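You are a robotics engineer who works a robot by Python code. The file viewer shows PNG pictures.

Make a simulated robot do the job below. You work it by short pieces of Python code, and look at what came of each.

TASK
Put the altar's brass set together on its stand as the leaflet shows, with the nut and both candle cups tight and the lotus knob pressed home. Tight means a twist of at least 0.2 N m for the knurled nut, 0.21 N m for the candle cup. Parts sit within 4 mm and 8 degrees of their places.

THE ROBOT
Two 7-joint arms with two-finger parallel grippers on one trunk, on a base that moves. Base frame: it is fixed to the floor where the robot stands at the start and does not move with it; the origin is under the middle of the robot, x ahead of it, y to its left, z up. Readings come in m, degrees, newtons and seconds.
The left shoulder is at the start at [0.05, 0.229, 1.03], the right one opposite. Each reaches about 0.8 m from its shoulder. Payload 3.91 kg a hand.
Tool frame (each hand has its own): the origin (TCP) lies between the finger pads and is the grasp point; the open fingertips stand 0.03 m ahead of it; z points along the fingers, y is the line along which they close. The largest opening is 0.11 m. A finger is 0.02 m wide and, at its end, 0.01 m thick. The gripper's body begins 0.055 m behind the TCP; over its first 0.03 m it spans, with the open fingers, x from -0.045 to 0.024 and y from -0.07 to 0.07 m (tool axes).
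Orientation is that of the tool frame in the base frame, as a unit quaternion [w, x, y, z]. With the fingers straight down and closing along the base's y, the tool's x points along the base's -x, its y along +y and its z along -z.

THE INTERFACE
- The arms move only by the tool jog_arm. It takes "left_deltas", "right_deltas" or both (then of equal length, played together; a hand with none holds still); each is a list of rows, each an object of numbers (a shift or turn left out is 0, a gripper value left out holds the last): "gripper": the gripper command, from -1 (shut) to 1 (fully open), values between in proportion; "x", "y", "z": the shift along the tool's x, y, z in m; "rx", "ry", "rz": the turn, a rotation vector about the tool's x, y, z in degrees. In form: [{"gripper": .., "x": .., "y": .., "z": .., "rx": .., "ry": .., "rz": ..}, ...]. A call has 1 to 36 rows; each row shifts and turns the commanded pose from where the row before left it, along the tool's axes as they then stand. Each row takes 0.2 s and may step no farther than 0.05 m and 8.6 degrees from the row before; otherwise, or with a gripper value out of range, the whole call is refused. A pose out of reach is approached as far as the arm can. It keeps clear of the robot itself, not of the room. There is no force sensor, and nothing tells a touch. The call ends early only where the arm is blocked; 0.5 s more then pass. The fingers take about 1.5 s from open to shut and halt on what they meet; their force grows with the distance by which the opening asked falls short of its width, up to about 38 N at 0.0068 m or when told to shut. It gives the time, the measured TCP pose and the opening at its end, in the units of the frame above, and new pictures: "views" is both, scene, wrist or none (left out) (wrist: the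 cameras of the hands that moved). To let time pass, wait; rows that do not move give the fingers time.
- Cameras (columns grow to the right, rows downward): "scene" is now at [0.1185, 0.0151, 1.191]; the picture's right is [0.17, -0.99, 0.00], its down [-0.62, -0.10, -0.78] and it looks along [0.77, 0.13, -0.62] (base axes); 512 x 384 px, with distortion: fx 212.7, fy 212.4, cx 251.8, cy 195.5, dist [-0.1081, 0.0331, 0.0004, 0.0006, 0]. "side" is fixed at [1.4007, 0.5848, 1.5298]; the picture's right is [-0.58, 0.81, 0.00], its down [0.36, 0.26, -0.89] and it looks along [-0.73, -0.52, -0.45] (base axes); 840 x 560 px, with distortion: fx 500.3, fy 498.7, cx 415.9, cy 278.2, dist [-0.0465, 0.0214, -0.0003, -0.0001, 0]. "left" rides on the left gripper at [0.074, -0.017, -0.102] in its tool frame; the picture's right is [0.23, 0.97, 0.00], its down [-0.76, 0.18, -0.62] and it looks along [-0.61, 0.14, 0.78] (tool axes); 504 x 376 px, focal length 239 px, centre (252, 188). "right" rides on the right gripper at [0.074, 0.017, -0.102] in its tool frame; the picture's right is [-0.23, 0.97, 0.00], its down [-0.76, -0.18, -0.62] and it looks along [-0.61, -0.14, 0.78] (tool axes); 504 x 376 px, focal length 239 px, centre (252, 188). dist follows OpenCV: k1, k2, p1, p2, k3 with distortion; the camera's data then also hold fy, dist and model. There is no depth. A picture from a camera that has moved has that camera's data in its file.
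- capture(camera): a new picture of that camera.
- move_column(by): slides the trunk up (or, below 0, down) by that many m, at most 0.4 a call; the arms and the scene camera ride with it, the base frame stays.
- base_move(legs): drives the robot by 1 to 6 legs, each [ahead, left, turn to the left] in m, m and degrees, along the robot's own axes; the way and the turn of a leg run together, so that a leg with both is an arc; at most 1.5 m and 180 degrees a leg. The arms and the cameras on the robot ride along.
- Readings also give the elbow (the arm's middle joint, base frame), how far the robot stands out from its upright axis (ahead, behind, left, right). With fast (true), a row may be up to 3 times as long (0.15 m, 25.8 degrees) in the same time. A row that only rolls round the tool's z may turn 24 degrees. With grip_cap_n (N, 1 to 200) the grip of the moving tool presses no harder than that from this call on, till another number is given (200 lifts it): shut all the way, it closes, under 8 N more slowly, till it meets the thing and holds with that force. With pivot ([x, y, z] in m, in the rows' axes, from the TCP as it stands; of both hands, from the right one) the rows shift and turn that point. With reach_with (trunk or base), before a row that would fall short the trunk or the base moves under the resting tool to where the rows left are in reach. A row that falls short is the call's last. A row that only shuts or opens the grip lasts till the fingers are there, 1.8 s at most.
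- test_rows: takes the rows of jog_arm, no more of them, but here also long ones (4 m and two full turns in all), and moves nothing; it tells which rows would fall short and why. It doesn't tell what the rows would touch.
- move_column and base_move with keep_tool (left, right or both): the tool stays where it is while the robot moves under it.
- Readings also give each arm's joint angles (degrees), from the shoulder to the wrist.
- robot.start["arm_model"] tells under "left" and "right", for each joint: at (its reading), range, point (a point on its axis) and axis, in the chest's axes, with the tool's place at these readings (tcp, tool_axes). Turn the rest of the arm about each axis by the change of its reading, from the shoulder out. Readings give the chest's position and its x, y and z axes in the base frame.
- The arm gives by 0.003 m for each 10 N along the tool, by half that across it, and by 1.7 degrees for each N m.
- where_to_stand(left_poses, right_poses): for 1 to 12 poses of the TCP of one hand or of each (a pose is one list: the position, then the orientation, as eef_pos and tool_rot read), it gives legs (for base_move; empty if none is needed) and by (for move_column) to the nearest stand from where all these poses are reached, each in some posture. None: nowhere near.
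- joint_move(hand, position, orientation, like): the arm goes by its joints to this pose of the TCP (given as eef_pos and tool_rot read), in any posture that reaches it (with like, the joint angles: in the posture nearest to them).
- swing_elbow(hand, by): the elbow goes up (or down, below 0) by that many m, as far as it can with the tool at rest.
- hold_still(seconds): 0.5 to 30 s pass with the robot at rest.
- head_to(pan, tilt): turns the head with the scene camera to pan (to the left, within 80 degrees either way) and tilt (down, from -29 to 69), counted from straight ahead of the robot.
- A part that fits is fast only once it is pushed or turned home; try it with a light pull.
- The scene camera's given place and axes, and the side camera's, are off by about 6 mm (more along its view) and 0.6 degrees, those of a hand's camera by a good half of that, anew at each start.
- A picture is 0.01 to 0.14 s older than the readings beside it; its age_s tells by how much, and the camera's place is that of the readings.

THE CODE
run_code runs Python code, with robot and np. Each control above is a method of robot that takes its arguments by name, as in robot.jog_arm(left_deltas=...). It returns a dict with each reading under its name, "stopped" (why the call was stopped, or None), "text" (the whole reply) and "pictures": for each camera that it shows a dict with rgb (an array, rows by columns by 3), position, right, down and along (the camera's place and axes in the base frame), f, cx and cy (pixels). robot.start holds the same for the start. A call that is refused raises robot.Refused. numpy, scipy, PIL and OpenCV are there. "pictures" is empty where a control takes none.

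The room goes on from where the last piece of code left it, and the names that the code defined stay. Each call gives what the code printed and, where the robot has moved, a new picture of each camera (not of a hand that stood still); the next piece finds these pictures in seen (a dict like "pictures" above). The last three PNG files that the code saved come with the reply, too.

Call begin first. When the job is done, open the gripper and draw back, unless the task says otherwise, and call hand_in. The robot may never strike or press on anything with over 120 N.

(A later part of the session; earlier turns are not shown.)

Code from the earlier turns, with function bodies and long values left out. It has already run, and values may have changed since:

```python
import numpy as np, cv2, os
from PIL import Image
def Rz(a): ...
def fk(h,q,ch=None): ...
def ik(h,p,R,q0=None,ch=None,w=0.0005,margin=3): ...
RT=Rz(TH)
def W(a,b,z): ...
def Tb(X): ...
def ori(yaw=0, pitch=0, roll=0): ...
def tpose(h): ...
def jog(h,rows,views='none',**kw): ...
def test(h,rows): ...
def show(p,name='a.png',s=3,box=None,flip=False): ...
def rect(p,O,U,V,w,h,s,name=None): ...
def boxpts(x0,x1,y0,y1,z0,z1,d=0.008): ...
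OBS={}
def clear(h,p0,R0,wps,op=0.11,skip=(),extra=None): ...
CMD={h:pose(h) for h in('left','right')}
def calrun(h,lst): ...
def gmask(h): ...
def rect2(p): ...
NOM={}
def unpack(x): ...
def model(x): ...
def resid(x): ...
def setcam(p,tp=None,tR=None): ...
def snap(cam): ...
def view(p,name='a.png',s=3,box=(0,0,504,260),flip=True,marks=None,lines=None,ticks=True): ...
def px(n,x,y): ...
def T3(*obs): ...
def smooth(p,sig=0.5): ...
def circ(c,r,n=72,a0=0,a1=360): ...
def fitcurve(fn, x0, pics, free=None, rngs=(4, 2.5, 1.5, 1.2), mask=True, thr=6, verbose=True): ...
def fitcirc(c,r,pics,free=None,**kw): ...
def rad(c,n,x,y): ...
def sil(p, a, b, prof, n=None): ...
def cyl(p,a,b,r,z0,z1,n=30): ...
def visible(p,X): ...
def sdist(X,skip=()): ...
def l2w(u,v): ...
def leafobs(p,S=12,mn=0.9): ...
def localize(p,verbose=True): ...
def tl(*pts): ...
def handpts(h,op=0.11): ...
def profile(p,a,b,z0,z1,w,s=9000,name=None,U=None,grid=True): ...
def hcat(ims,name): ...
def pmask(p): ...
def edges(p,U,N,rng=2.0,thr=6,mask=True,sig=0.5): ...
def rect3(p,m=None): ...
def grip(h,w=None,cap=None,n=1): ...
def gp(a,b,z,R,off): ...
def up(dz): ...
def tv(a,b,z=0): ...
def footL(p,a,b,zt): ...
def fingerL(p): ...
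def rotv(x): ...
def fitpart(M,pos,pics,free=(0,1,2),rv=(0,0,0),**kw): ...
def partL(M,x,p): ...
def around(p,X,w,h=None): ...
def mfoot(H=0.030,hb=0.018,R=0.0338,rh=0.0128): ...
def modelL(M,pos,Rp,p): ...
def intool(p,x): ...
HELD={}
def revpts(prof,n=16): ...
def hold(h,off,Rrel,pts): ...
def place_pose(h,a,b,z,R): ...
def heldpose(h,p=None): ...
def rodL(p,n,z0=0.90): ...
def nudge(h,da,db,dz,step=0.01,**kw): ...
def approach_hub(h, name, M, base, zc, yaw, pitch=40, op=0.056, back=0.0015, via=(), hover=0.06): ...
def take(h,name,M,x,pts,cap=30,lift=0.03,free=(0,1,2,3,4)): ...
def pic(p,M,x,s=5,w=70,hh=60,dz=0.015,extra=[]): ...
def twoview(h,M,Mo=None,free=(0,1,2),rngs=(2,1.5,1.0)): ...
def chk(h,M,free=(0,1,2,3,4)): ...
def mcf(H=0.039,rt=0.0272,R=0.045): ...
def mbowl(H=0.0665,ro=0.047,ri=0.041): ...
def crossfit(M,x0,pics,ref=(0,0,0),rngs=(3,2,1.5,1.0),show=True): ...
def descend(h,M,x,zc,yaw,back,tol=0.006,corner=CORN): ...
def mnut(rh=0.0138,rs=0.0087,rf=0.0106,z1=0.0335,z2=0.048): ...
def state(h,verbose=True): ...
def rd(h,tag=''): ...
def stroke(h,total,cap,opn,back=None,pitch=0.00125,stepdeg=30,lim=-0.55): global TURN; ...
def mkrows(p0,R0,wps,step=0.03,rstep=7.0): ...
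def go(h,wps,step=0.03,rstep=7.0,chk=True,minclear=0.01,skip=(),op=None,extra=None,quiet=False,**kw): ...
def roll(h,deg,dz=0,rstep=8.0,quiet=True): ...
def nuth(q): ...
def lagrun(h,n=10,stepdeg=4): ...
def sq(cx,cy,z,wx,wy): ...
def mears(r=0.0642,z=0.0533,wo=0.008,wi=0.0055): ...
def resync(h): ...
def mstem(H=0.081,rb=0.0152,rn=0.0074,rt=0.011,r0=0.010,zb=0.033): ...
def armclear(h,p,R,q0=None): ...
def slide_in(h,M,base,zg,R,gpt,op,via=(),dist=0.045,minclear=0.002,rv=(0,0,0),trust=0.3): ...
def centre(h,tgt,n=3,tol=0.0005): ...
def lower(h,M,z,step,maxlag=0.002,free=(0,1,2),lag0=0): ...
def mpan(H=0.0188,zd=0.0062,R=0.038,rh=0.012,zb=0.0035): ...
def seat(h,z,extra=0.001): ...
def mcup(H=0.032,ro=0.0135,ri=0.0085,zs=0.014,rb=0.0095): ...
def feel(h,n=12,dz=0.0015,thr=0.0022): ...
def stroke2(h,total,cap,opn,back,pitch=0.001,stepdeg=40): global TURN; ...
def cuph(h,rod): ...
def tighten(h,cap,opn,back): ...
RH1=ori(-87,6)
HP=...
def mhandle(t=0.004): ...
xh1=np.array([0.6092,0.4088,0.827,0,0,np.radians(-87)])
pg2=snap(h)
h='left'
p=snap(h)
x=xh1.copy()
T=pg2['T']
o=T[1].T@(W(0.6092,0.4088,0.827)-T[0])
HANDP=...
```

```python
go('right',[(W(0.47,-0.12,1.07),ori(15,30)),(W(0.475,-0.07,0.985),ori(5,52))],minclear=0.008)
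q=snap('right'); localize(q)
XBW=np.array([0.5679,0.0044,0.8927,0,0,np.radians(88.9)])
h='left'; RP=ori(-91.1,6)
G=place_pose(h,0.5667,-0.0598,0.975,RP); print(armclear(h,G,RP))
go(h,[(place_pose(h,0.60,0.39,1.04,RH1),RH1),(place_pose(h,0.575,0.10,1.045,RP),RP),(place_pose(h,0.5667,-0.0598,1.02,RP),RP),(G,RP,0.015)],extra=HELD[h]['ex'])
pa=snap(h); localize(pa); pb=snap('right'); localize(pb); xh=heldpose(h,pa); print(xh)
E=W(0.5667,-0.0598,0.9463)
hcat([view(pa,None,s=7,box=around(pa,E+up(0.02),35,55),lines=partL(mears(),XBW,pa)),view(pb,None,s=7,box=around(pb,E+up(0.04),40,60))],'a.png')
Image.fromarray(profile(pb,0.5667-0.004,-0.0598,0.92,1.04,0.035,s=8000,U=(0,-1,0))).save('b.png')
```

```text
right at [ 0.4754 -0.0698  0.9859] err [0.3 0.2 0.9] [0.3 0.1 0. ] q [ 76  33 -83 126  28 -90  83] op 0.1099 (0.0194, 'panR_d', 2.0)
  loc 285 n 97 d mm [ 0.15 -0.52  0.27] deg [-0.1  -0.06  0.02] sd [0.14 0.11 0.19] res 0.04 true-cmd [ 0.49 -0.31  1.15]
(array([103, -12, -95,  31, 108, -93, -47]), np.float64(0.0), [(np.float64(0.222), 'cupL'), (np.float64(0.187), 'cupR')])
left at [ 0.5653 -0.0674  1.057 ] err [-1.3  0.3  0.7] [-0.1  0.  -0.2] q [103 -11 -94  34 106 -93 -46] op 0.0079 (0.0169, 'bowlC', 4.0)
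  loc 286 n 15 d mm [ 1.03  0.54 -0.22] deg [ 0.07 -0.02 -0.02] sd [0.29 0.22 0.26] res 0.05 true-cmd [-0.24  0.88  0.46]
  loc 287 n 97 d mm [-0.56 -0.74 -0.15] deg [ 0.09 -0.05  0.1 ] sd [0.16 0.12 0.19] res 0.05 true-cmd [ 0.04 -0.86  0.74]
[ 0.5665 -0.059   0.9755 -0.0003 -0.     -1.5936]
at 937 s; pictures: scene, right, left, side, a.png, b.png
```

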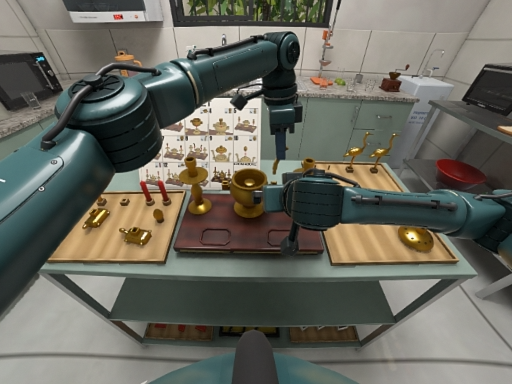

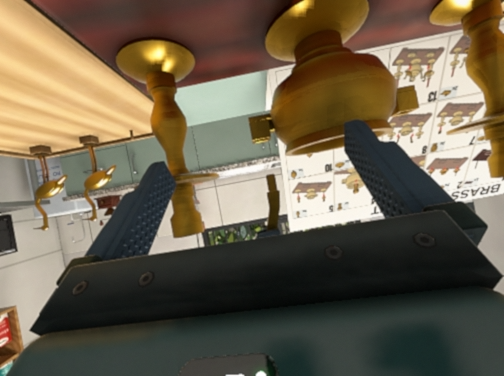

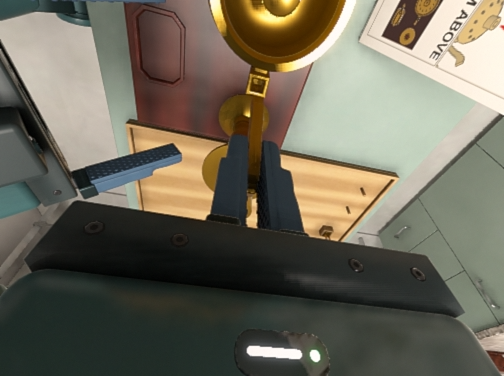

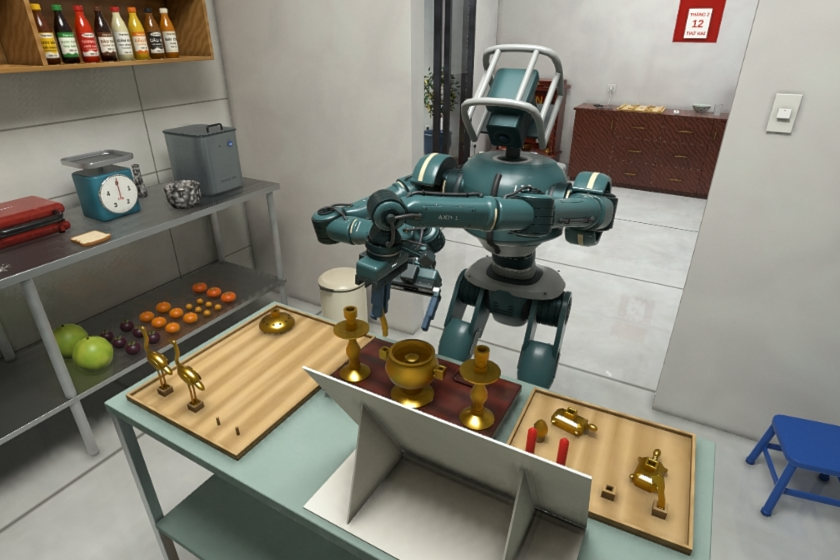

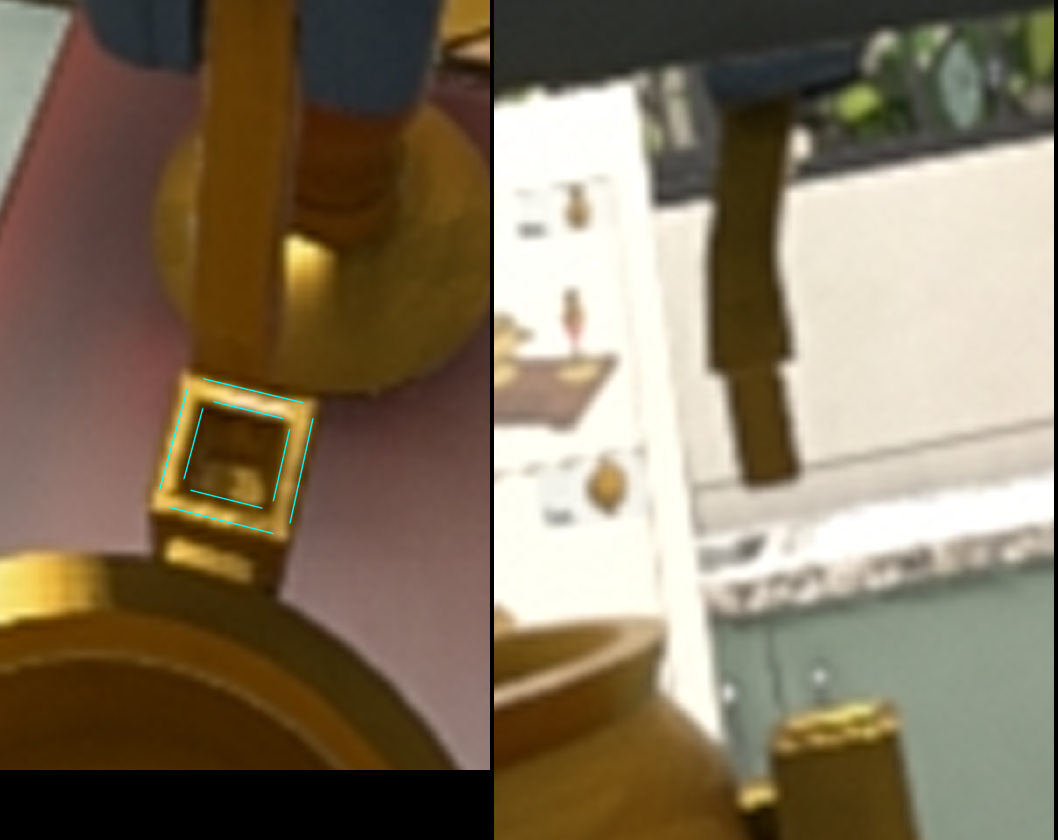

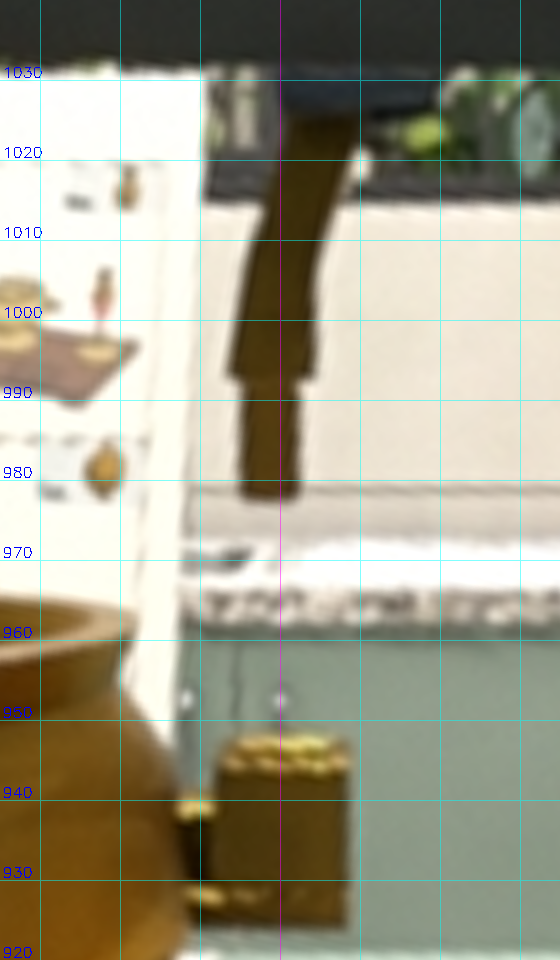

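```python
h='left'
o,_=intool(pa,[0.5665,-0.0585,0.9775]); hold(h,o,HELD[h]['R'],HANDP); print(o)
EAR={'R':np.array([0.5667,-0.0600,0.9463]),'L':np.array([0.5690,0.0686,0.9463])}
MPEG=[('l',(sx*0.0036,sy*0.0036,0),(sx*0.0036,sy*0.0036,0.015)) for sx in(1,-1) for sy in(1,-1)]+sq(0,0,0,0.0036,0.0036)+sq(0,0,0.015,0.0053,0.004)
def earlook(h,e,name='a.png'):
    o='right' if h=='left' else 'left'
    pa=snap(h); localize(pa,False); pb=snap(o); localize(pb,False); xh=heldpose(h,pa); lag=RT.T@(pa['T'][0]-pa['cmd'][0])
    print('  held',xh[:3],np.round(np.degrees(xh[3:]),2),'lag',np.round(lag*1000,1),pa.get('loc'),pb.get('loc'))
    E=W(*EAR[e])
    hcat([view(pa,None,s=9,box=around(pa,E+up(0.012),28,44),lines=partL(mears(),XBW,pa)+partL(MPEG,xh,pa)),profile(pb,EAR[e][0]-0.004,EAR[e][1],0.92,1.0,0.03,s=10000,U=(0,-1,0))],name)
    return pa,pb,xh
xh=heldpose(h,pa); nudge(h,EAR['R'][0]-xh[0],EAR['R'][1]-xh[1],0.9505-xh[2],step=0.006)
centre(h,EAR['R'])
pa,pb,xh=earlook(h,'R')
```

```text
[ 0.0167 -0.      0.078 ]
left at [ 0.5653 -0.0681  1.0298] err [-1.4  1.2  0.5] [-0.1  0.  -0.2] q [100 -10 -94  36 105 -91 -45] op 0.0079 
  held [ 0.5671 -0.0599  0.9495] lag [ 0.2  1.  -0.5] rot lag [-0.01 -0.01 -0.28] loc 10
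  held [ 0.567  -0.0599  0.9496] [ -0.02  -0.   -91.33] lag [ 0.1  1.  -0.5] 10 97
at 938 s; pictures: scene, left, side, a.png
```

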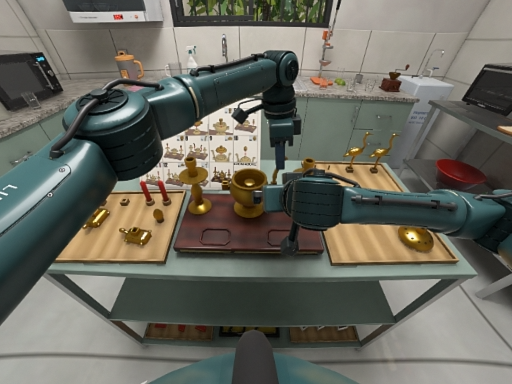

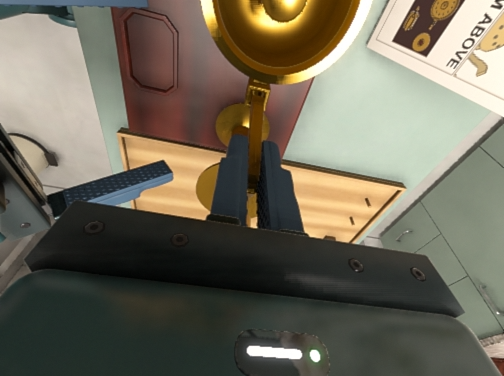

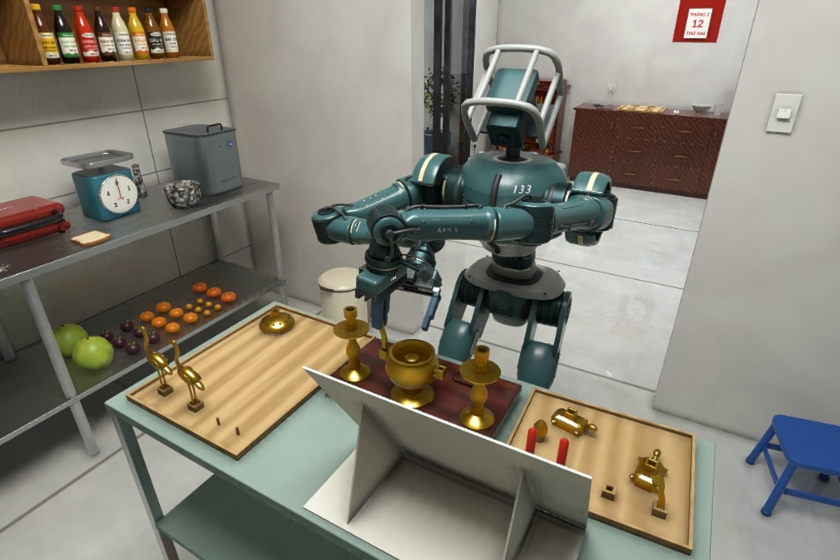

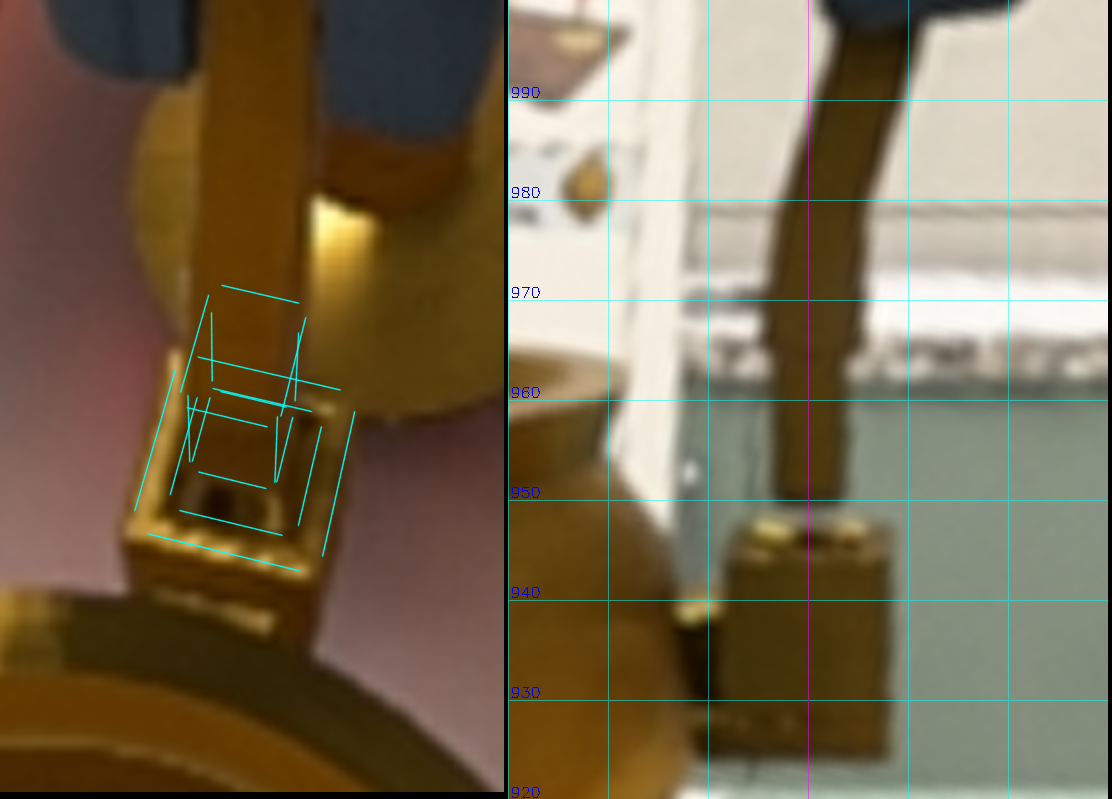

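```python
h='left'
feel(h,n=17,dz=0.0015,thr=0.0024)
pa,pb,xh=earlook(h,'R')
```

```text
feel [(948.0, 0.0), (946.5, 0.0), (945.4, 0.4), (944.2, 0.7), (942.7, 0.8), (940.0, -0.5), (940.0, 1.0), (937.3, -0.1), (935.7, -0.2), (934.3, -0.1), (932.8, -0.1), (931.4, 0.1), (930.4, 0.5), (929.9, 1.6), (930.0, 3.1)] xy [ 0.5682 -0.06  ] rot lag [ 0.01 -0.08 -0.25]
  held [ 0.5682 -0.06    0.93  ] [ -0.    -0.08 -91.3 ] lag [1.2 0.3 2.6] 8 98
at 945 s; pictures: scene, left, side, a.png
```

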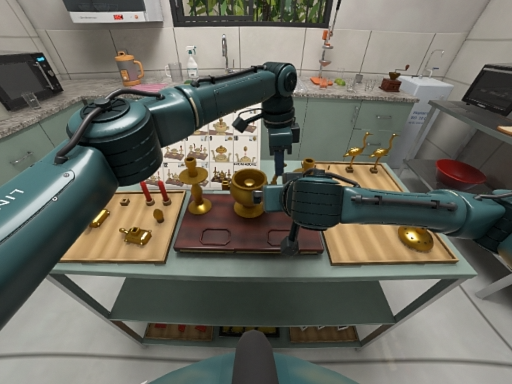

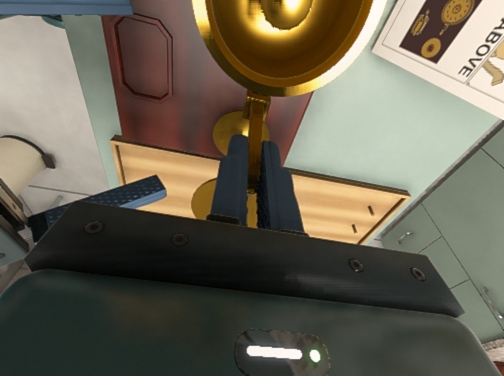

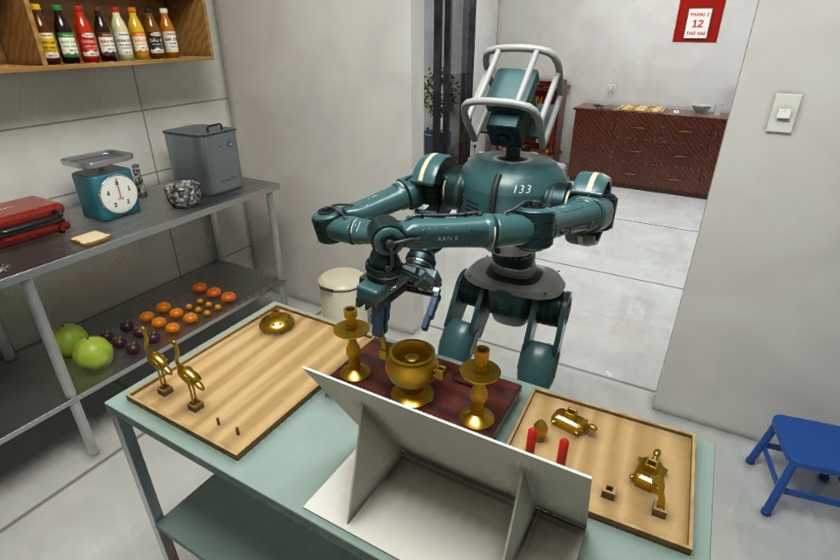

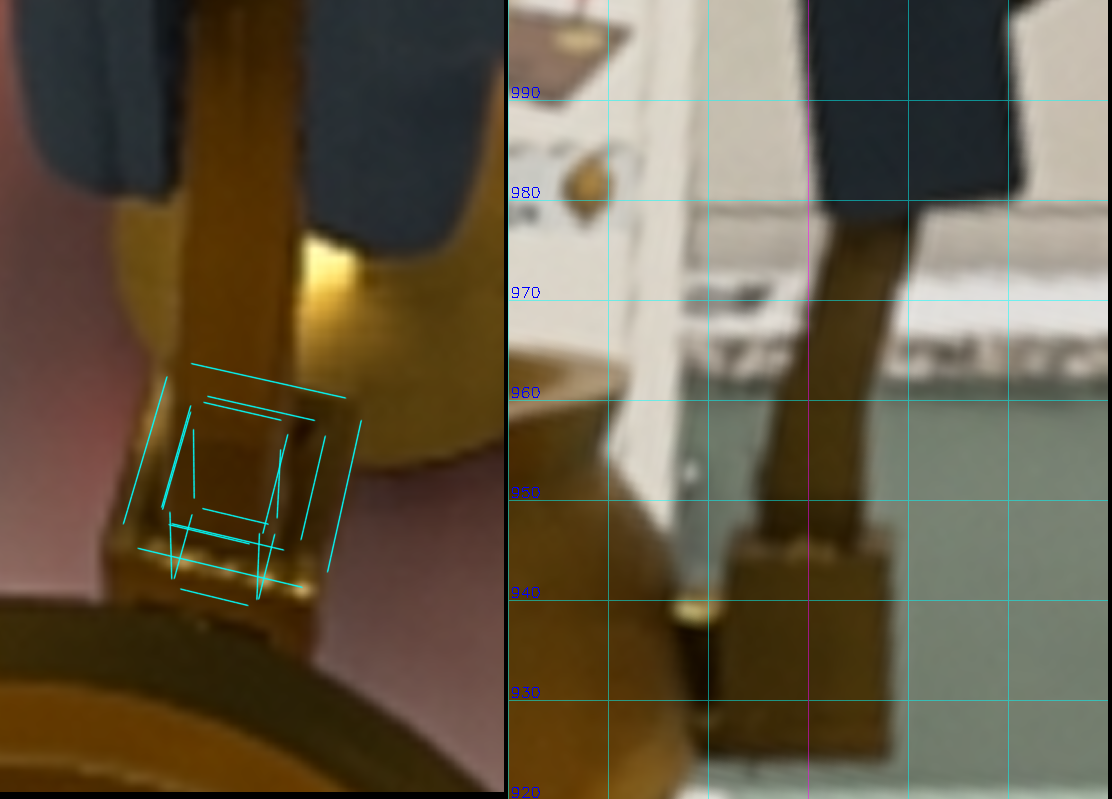

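```python
h='left'
nudge(h,0,0,0.0012,step=0.0012)
grip(h,0.03)
nudge(h,0,0,0.05,step=0.01)
OBS['handR']=(0.5667,-0.066,0.012,0.93,1.003); OBS['handR_t']=(0.5665,-0.079,0.011,0.995,1.011)
pb=snap('right'); localize(pb,False); i1=profile(pb,EAR['R'][0]-0.004,EAR['R'][1],0.92,1.02,0.035,s=8000,U=(0,-1,0))
Image.fromarray(i1).save('a.png')
RH2=ori(92,18)
for P_,R in [((0.608,0.472,0.91),RH2),((0.608,0.472,0.91),ori(92,10)),((0.569,0.08,1.01),ori(-91,18)),((0.569,0.08,1.01),ori(-91,10))]:
    print(P_,armclear(h,W(*P_),R),clear(h,W(*P_),R,[(W(*P_),R)],0.03,skip=('hand2',)))
```

```text
left at [ 0.5662 -0.0678  1.0093] err [-0.6  0.8  1.5] [-0.  -0.1 -0.2] q [ 98 -10 -94  37 103 -89 -44] op 0.0079 
left opening 0.0298
left at [ 0.5667 -0.0679  1.0579] err [-0.1  0.7  0.1] [-0.  -0.1 -0.2] q [102 -12 -91  32 104 -94 -46] op 0.0298 
(0.608, 0.472, 0.91) (array([ 106,   47, -144,   89,   41,  -51, -169]), np.float64(0.0668), [(np.float64(0.3), 'table'), (np.float64(0.071), 'turB')]) (0.0254, 'turA_2', 1.0)
(0.608, 0.472, 0.91) (array([ 106,   51, -144,   88,   38,  -40, -169]), np.float64(0.0659), [(np.float64(0.3), 'table'), (np.float64(0.07), 'turB')]) (0.0257, 'turA_2', 0.0)
(0.569, 0.08, 1.01) (array([ 95,  23, -88,  66, 105, -83, -47]), np.float64(0.0), [(np.float64(0.242), 'turB'), (np.float64(0.116), 'cupL')]) (0.0246, 'bowlC', 0.0)
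(0.569, 0.08, 1.01) (array([ 97,  19, -91,  64, 103, -87, -45]), np.float64(0.0), [(np.float64(0.242), 'cupL'), (np.float64(0.123), 'cupL')]) (0.0247, 'bowlC', 1.0)
at 948 s; pictures: scene, left, side, a.png
```

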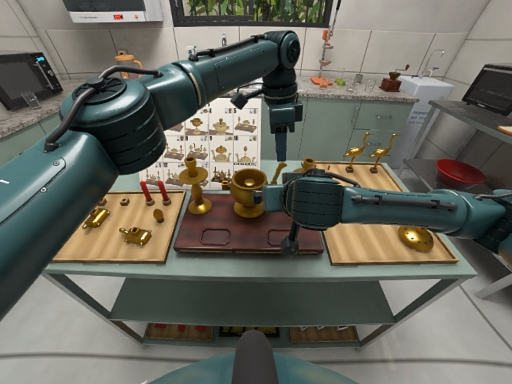

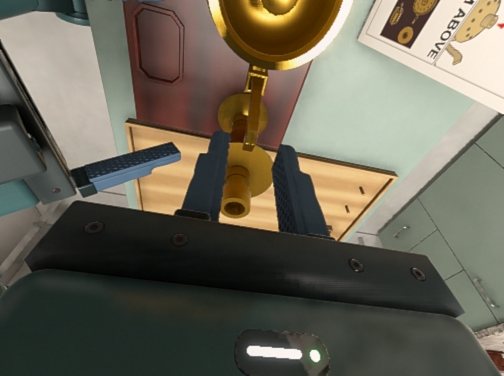

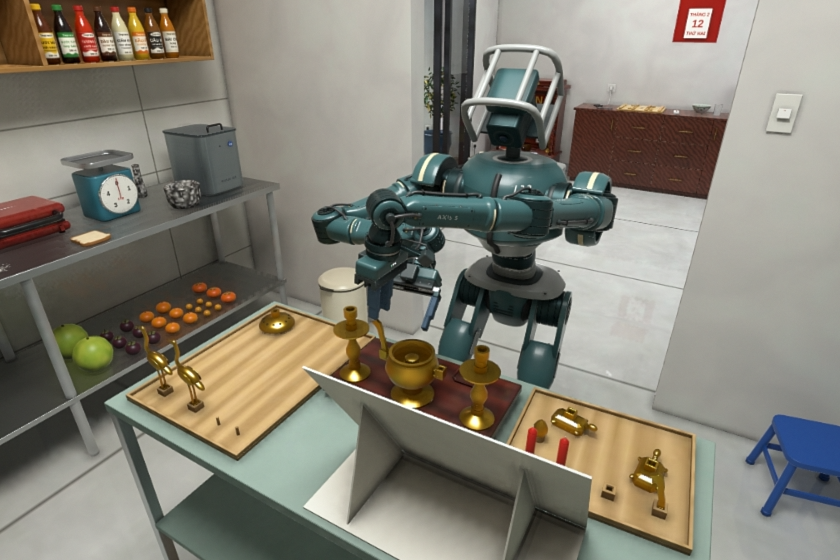

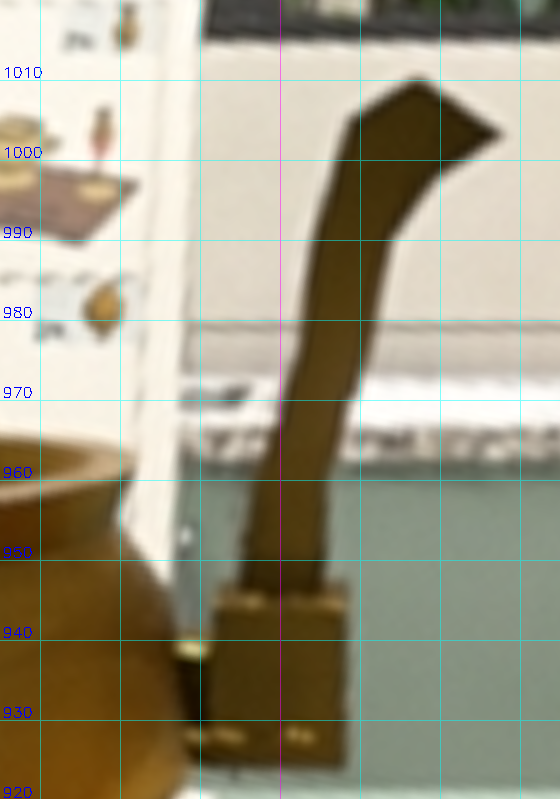

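```python
h='left'
RH2=ori(92,15)
OBS['hand2']=(0.608,0.476,0.0,0.8,0.91)
G=gp(0.6082,0.477,0.925,RH2,(0,0,0.02))
print(armclear(h,G,RH2,q0=[90,40,-100,50,90,-60,90]))
go(h,[(W(0.57,0.05,1.09),ori(-80,8)),(W(0.57,0.25,1.09),ori(-20,10)),(W(0.59,0.42,1.04),ori(50,12)),(G+up(0.04),RH2),(G,RH2,0.012)],minclear=0.008)
p=snap(h); localize(p)
xh2=np.array([0.608,0.4878,0.827,0,0,np.radians(-88)])
Image.fromarray(pic(p,mhandle()+sq(0,0,0.015,0.0105,0.0105),xh2,s=6,w=70,hh=70,dz=0.05,extra=fingerL(p))).save('a.png')
```

```text
(array([  94,   36, -106,   35,   88,  -85,   92]), np.float64(0.0), [(np.float64(0.248), 'turB'), (np.float64(0.161), 'leaflet')])
left at [0.6087 0.4715 0.943 ] err [ 0.4 -0.3 -1.4] [-0.2 -0.2  0.2] q [  98   35 -116   35   97  -83   91] op 0.0298 (0.0153, 'hand2', 5.0)
  loc 310 no leaflet 0
at 956 s; pictures: scene, left, side, a.png
```

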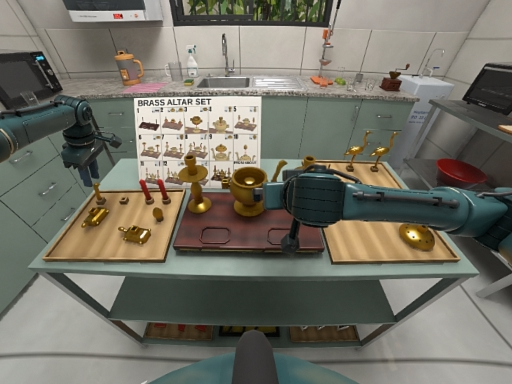

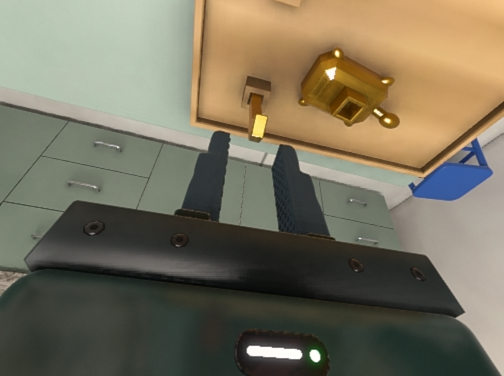

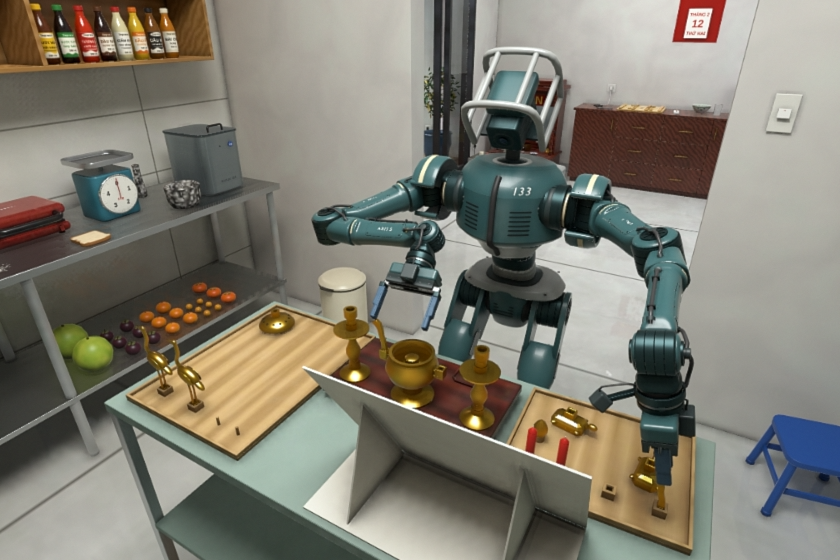

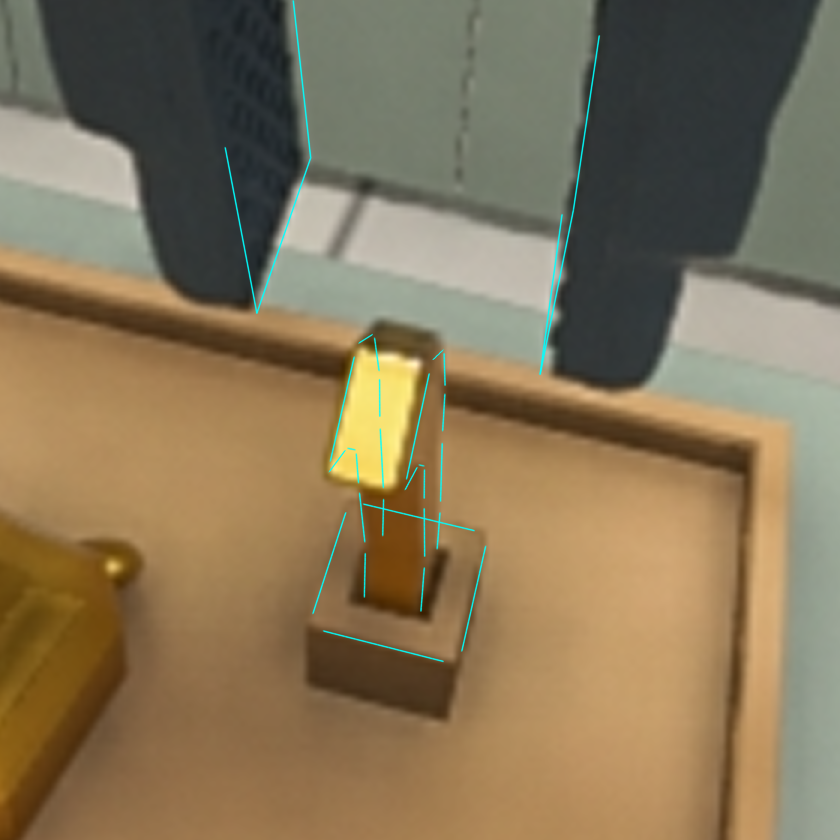

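```python
h='left'
go(h,[(gp(0.608,0.4775,0.888,RH2,(0,0,0.02)),RH2,0.008)],minclear=0.004)
grip(h,None,cap=25)
pg2=snap(h)
OBS.pop('hand2')
nudge(h,0,0,0.008,step=0.002); nudge(h,0,0,0.04,step=0.006)
p=snap(h)
T=pg2['T']; o=T[1].T@(W(0.608,0.4878,0.829)-T[0]); o[1]=0
hold(h,o,RH2.T@RT@Rz(-88),HANDP); x=heldpose(h,p); print(o,x)
hcat([pic(pg2,mhandle(),xh2,s=6,w=45,hh=70,dz=0.04,extra=fingerL(pg2)),pic(p,MPEG,x,s=6,w=45,hh=70,dz=0.04)],'a.png')
```

```text
left at [0.6076 0.4728 0.9062] err [-0.6  0.5 -1.1] [-0.2 -0.1  0.2] q [  93   35 -115   35   96  -79   92] op 0.0298 (0.0147, 'hand2', 0.25)
left opening 0.008
left at [0.6088 0.4725 0.9143] err [ 0.6  0.2 -1. ] [-0.2 -0.1  0.2] q [  94   35 -115   35   96  -80   92] op 0.008 
left at [0.6071 0.4726 0.9547] err [-1.1  0.3 -0.6] [-0.2 -0.1  0.2] q [  98   36 -114   36   94  -85   91] op 0.008 
[0.0054 0.     0.0784] [ 0.6067  0.4874  0.8775 -0.0032 -0.0024 -1.533 ]
at 962 s; pictures: scene, left, side, a.png
```

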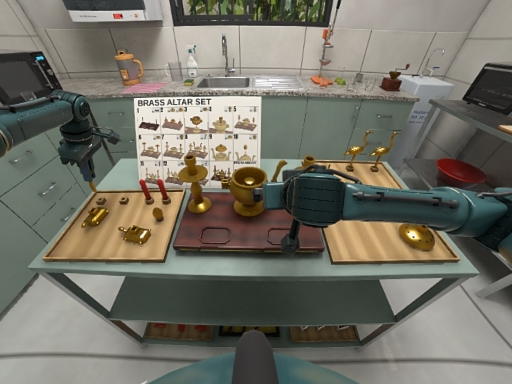

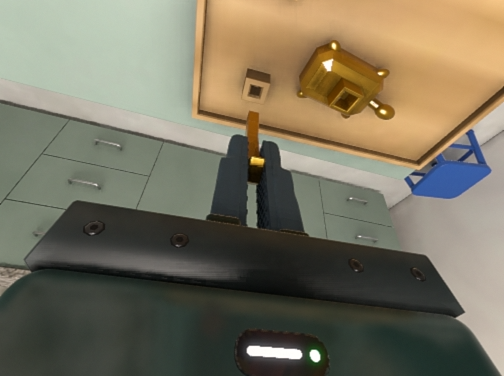

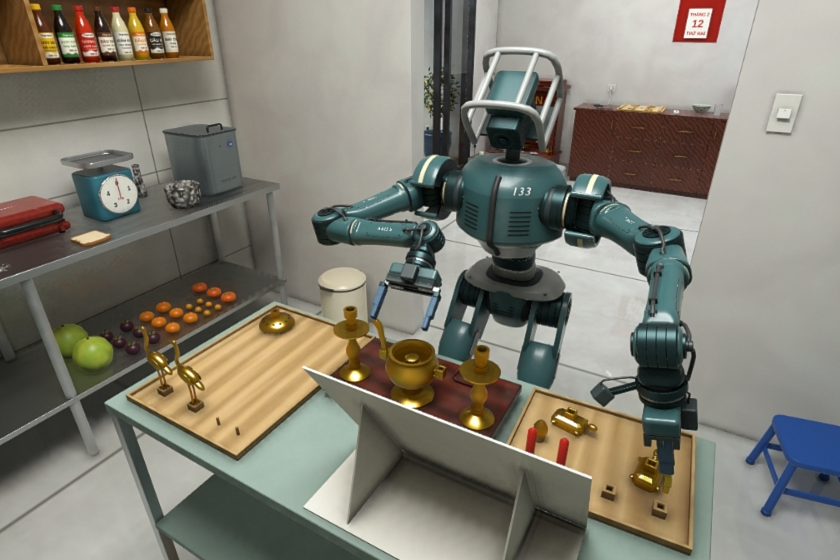

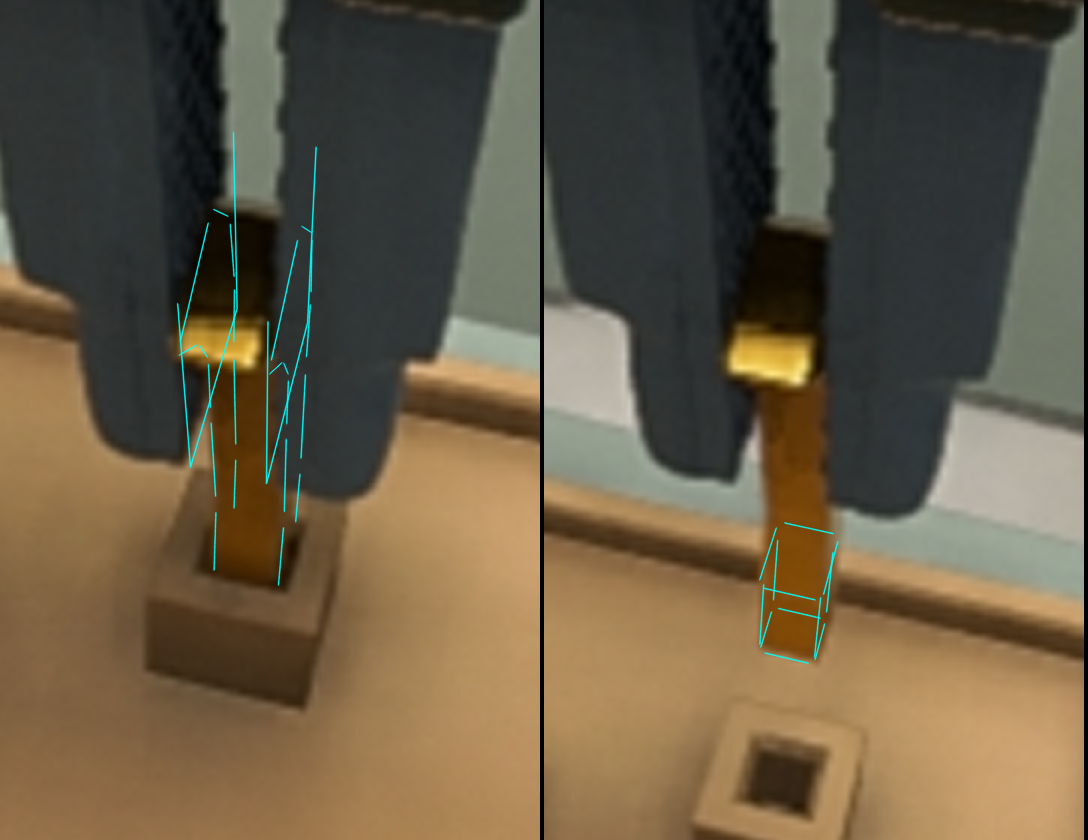

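```python
print(armclear('right',W(0.47,0.04,0.985),ori(15,52)))
go('right',[(W(0.46,-0.02,0.99),ori(10,52)),(W(0.47,0.04,0.985),ori(15,52))],minclear=0.008)
h='left'; RP=ori(-91.1,15); e=EAR['L']
G=place_pose(h,e[0],e[1],0.972,RP); print(armclear(h,G,RP,q0=[95,23,-88,66,105,-83,-47]))
Rm1=ori(30,15); Rm2=ori(-40,15)
go(h,[(place_pose(h,0.60,0.46,0.96,RH2),RH2),(place_pose(h,0.58,0.36,1.04,Rm1),Rm1),(place_pose(h,0.57,0.22,1.045,Rm2),Rm2),(place_pose(h,e[0],e[1],1.04,RP),RP),(G,RP,0.015)],extra=HELD[h]['ex'])
pa,pb,xh=earlook(h,'L')
```

```text
(array([ 78,  16, -84, 115,  29, -89,  80]), np.float64(0.0), [(np.float64(0.177), 'table'), (np.float64(0.169), 'panR_d')])
right at [0.4705 0.0415 0.9829] err [ 0.5  1.5 -2. ] [ 0.   0.1 -0. ] q [ 77  16 -84 115  28 -89  79] op 0.1099 (0.0144, 'bowlC', 2.0)
(array([100,  21, -87,  64, 106, -89, -47]), np.float64(0.0), [(np.float64(0.254), 'cupL'), (np.float64(0.154), 'cupL')])
left at [0.5685 0.0843 1.0481] err [-0.7  0.5 -1.1] [-0.1 -0.   0.1] q [102  21 -92  64 110 -87 -48] op 0.008 (0.0155, 'bowlC', 5.0)
  held [0.5692 0.0693 0.9715] [-0.09  0.05 88.97] lag [ 0.2  0.8 -0.6] 93 153
at 970 s; pictures: scene, right, left, side, a.png
```

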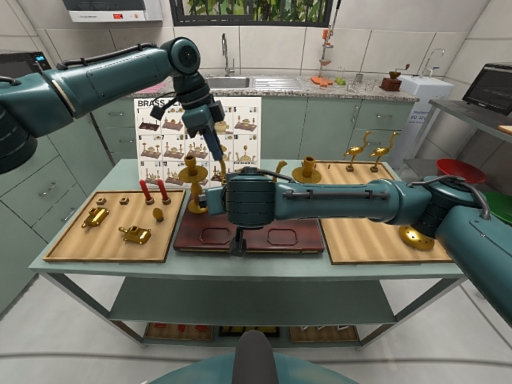

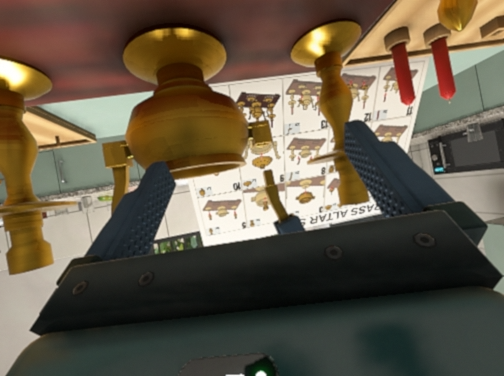

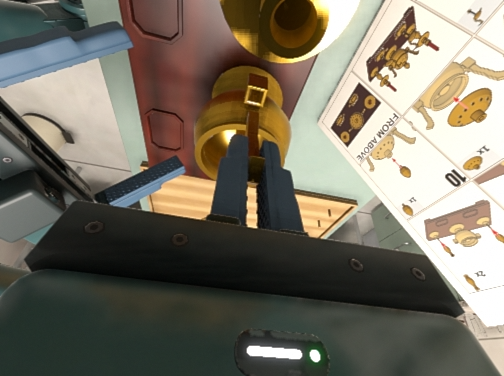

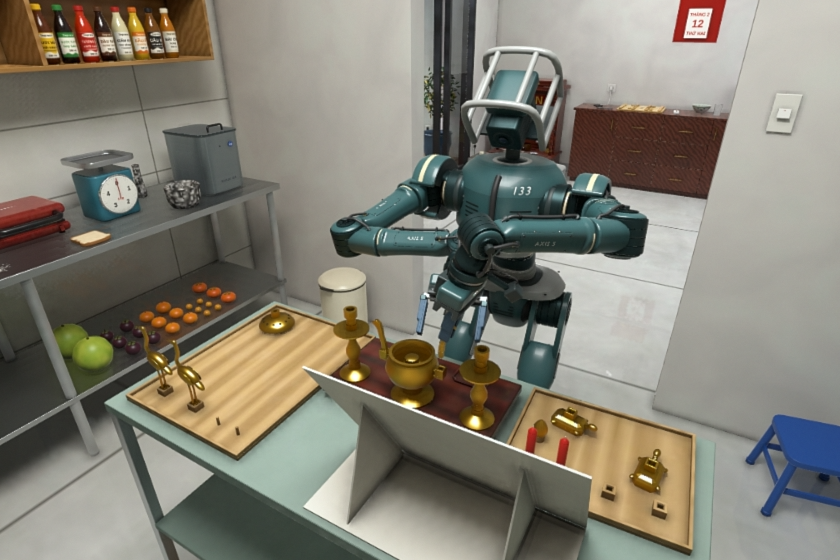

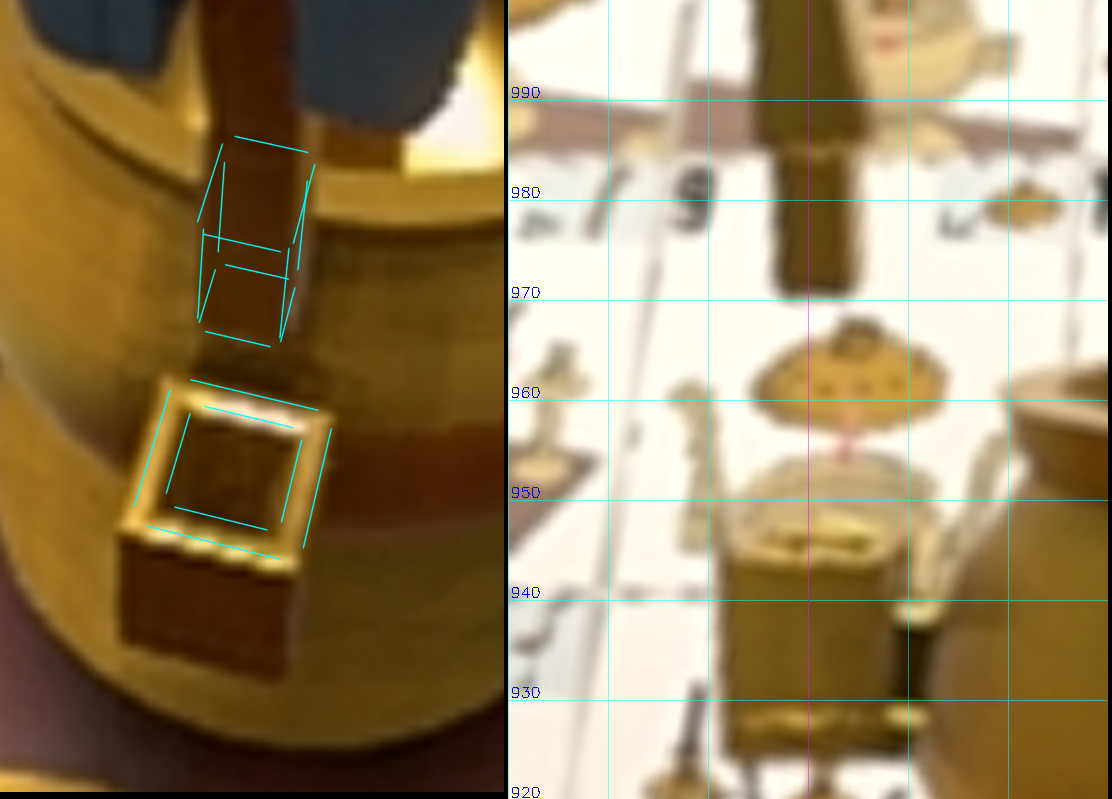

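```python
h='left'
o,_=intool(pa,[0.5692,0.0683,0.9704]); hold(h,o,HELD[h]['R'],HANDP); print(o)
EAR['L']=np.array([0.5690,0.0684,0.9463])
xh=heldpose(h,pa); nudge(h,EAR['L'][0]-xh[0],EAR['L'][1]-xh[1],0.950-xh[2],step=0.006)
centre(h,EAR['L'])
pa,pb,xh=earlook(h,'L')
```

```text
[0.0047 0.0001 0.0797]
left at [0.5692 0.0854 1.028 ] err [ 0.1  1.5 -0.7] [-0.1 -0.   0.2] q [101  22 -94  65 110 -84 -48] op 0.008 
  held [0.5698 0.0677 0.9501] lag [ 1.   0.1 -0.5] rot lag [-0.14  0.03  0.14] loc 82
  held [0.5687 0.0673 0.9499] lag [ 0.8 -1.  -0.6] rot lag [-0.1   0.05  0.06] loc 80
  held [0.5687 0.0684 0.9507] lag [ 0.4 -1.   0.2] rot lag [-0.12  0.04  0.1 ] loc 80
  held [0.5687 0.0684 0.9507] [-0.12  0.03 88.99] lag [ 0.4 -1.   0.2] 80 141
at 973 s; pictures: scene, left, side, a.png
```

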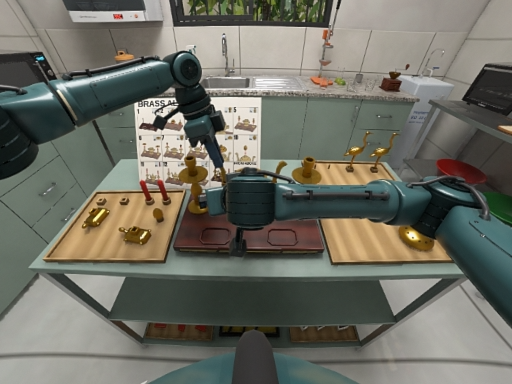

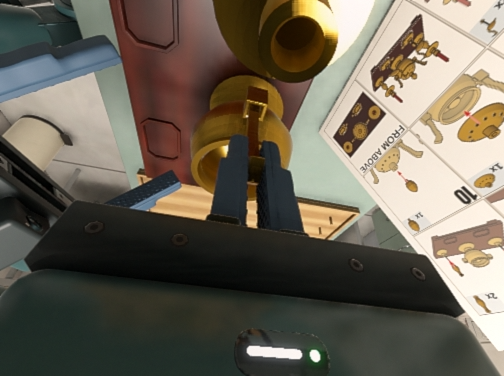

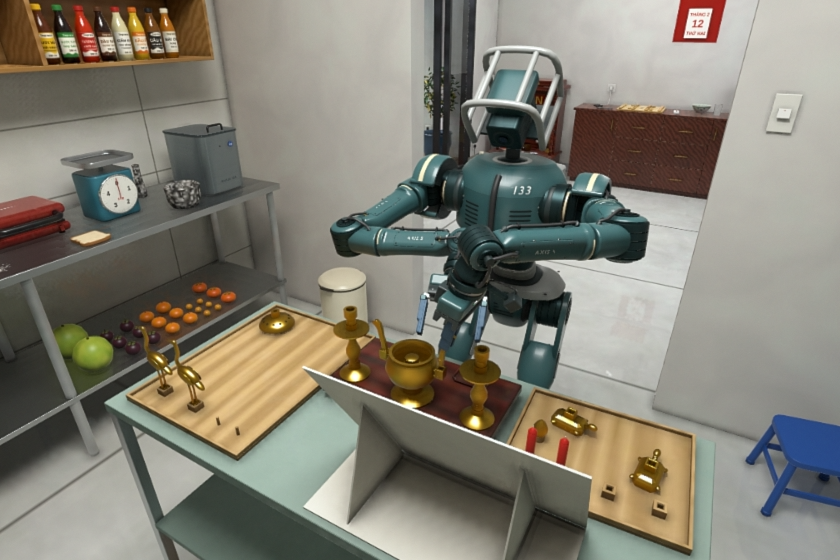

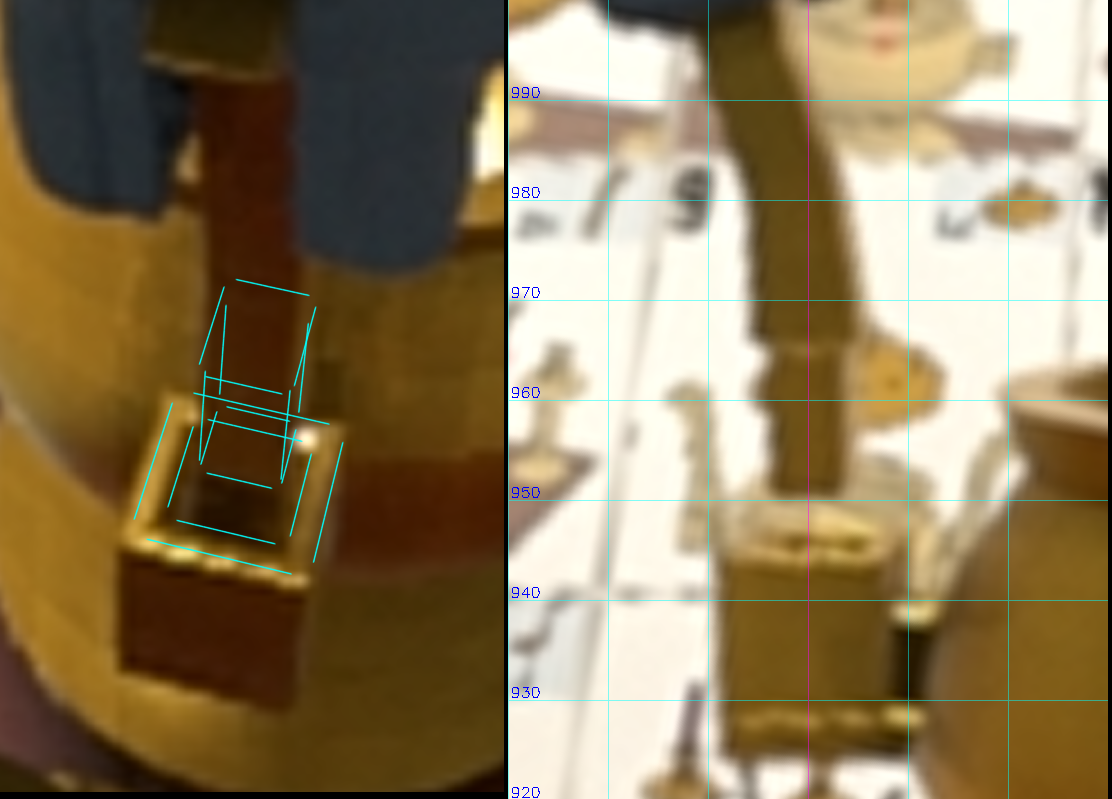

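```python
h='left'
print(clear(h,CMD[h][0],CMD[h][1],[(CMD[h][0]-up(0.024),CMD[h][1])],0.03))
feel(h,n=18,dz=0.0015,thr=0.0024)
pa,pb,xh=earlook(h,'L')
```

```text
(0.0241, 'bowlC', 1.0)
  feel [(949.6, 0.3), (947.9, 0.1), (946.3, -0.0), (945.0, 0.1), (943.7, 0.2), (943.0, 1.0), (942.8, 2.2), (939.2, 0.1), (938.6, 0.8), (936.9, 0.6), (935.3, 0.5), (933.4, 0.0), (932.6, 0.7), (931.5, 1.1), (930.7, 1.8), (930.7, 3.2)] xy [0.5695 0.0687] rot lag [-0.46  0.    0.06]
  held [0.5695 0.0687 0.9307] [-0.45 -0.01 88.95] lag [ 1.2 -0.6  3.4] 73 134
at 981 s; pictures: scene, left, side, a.png
```

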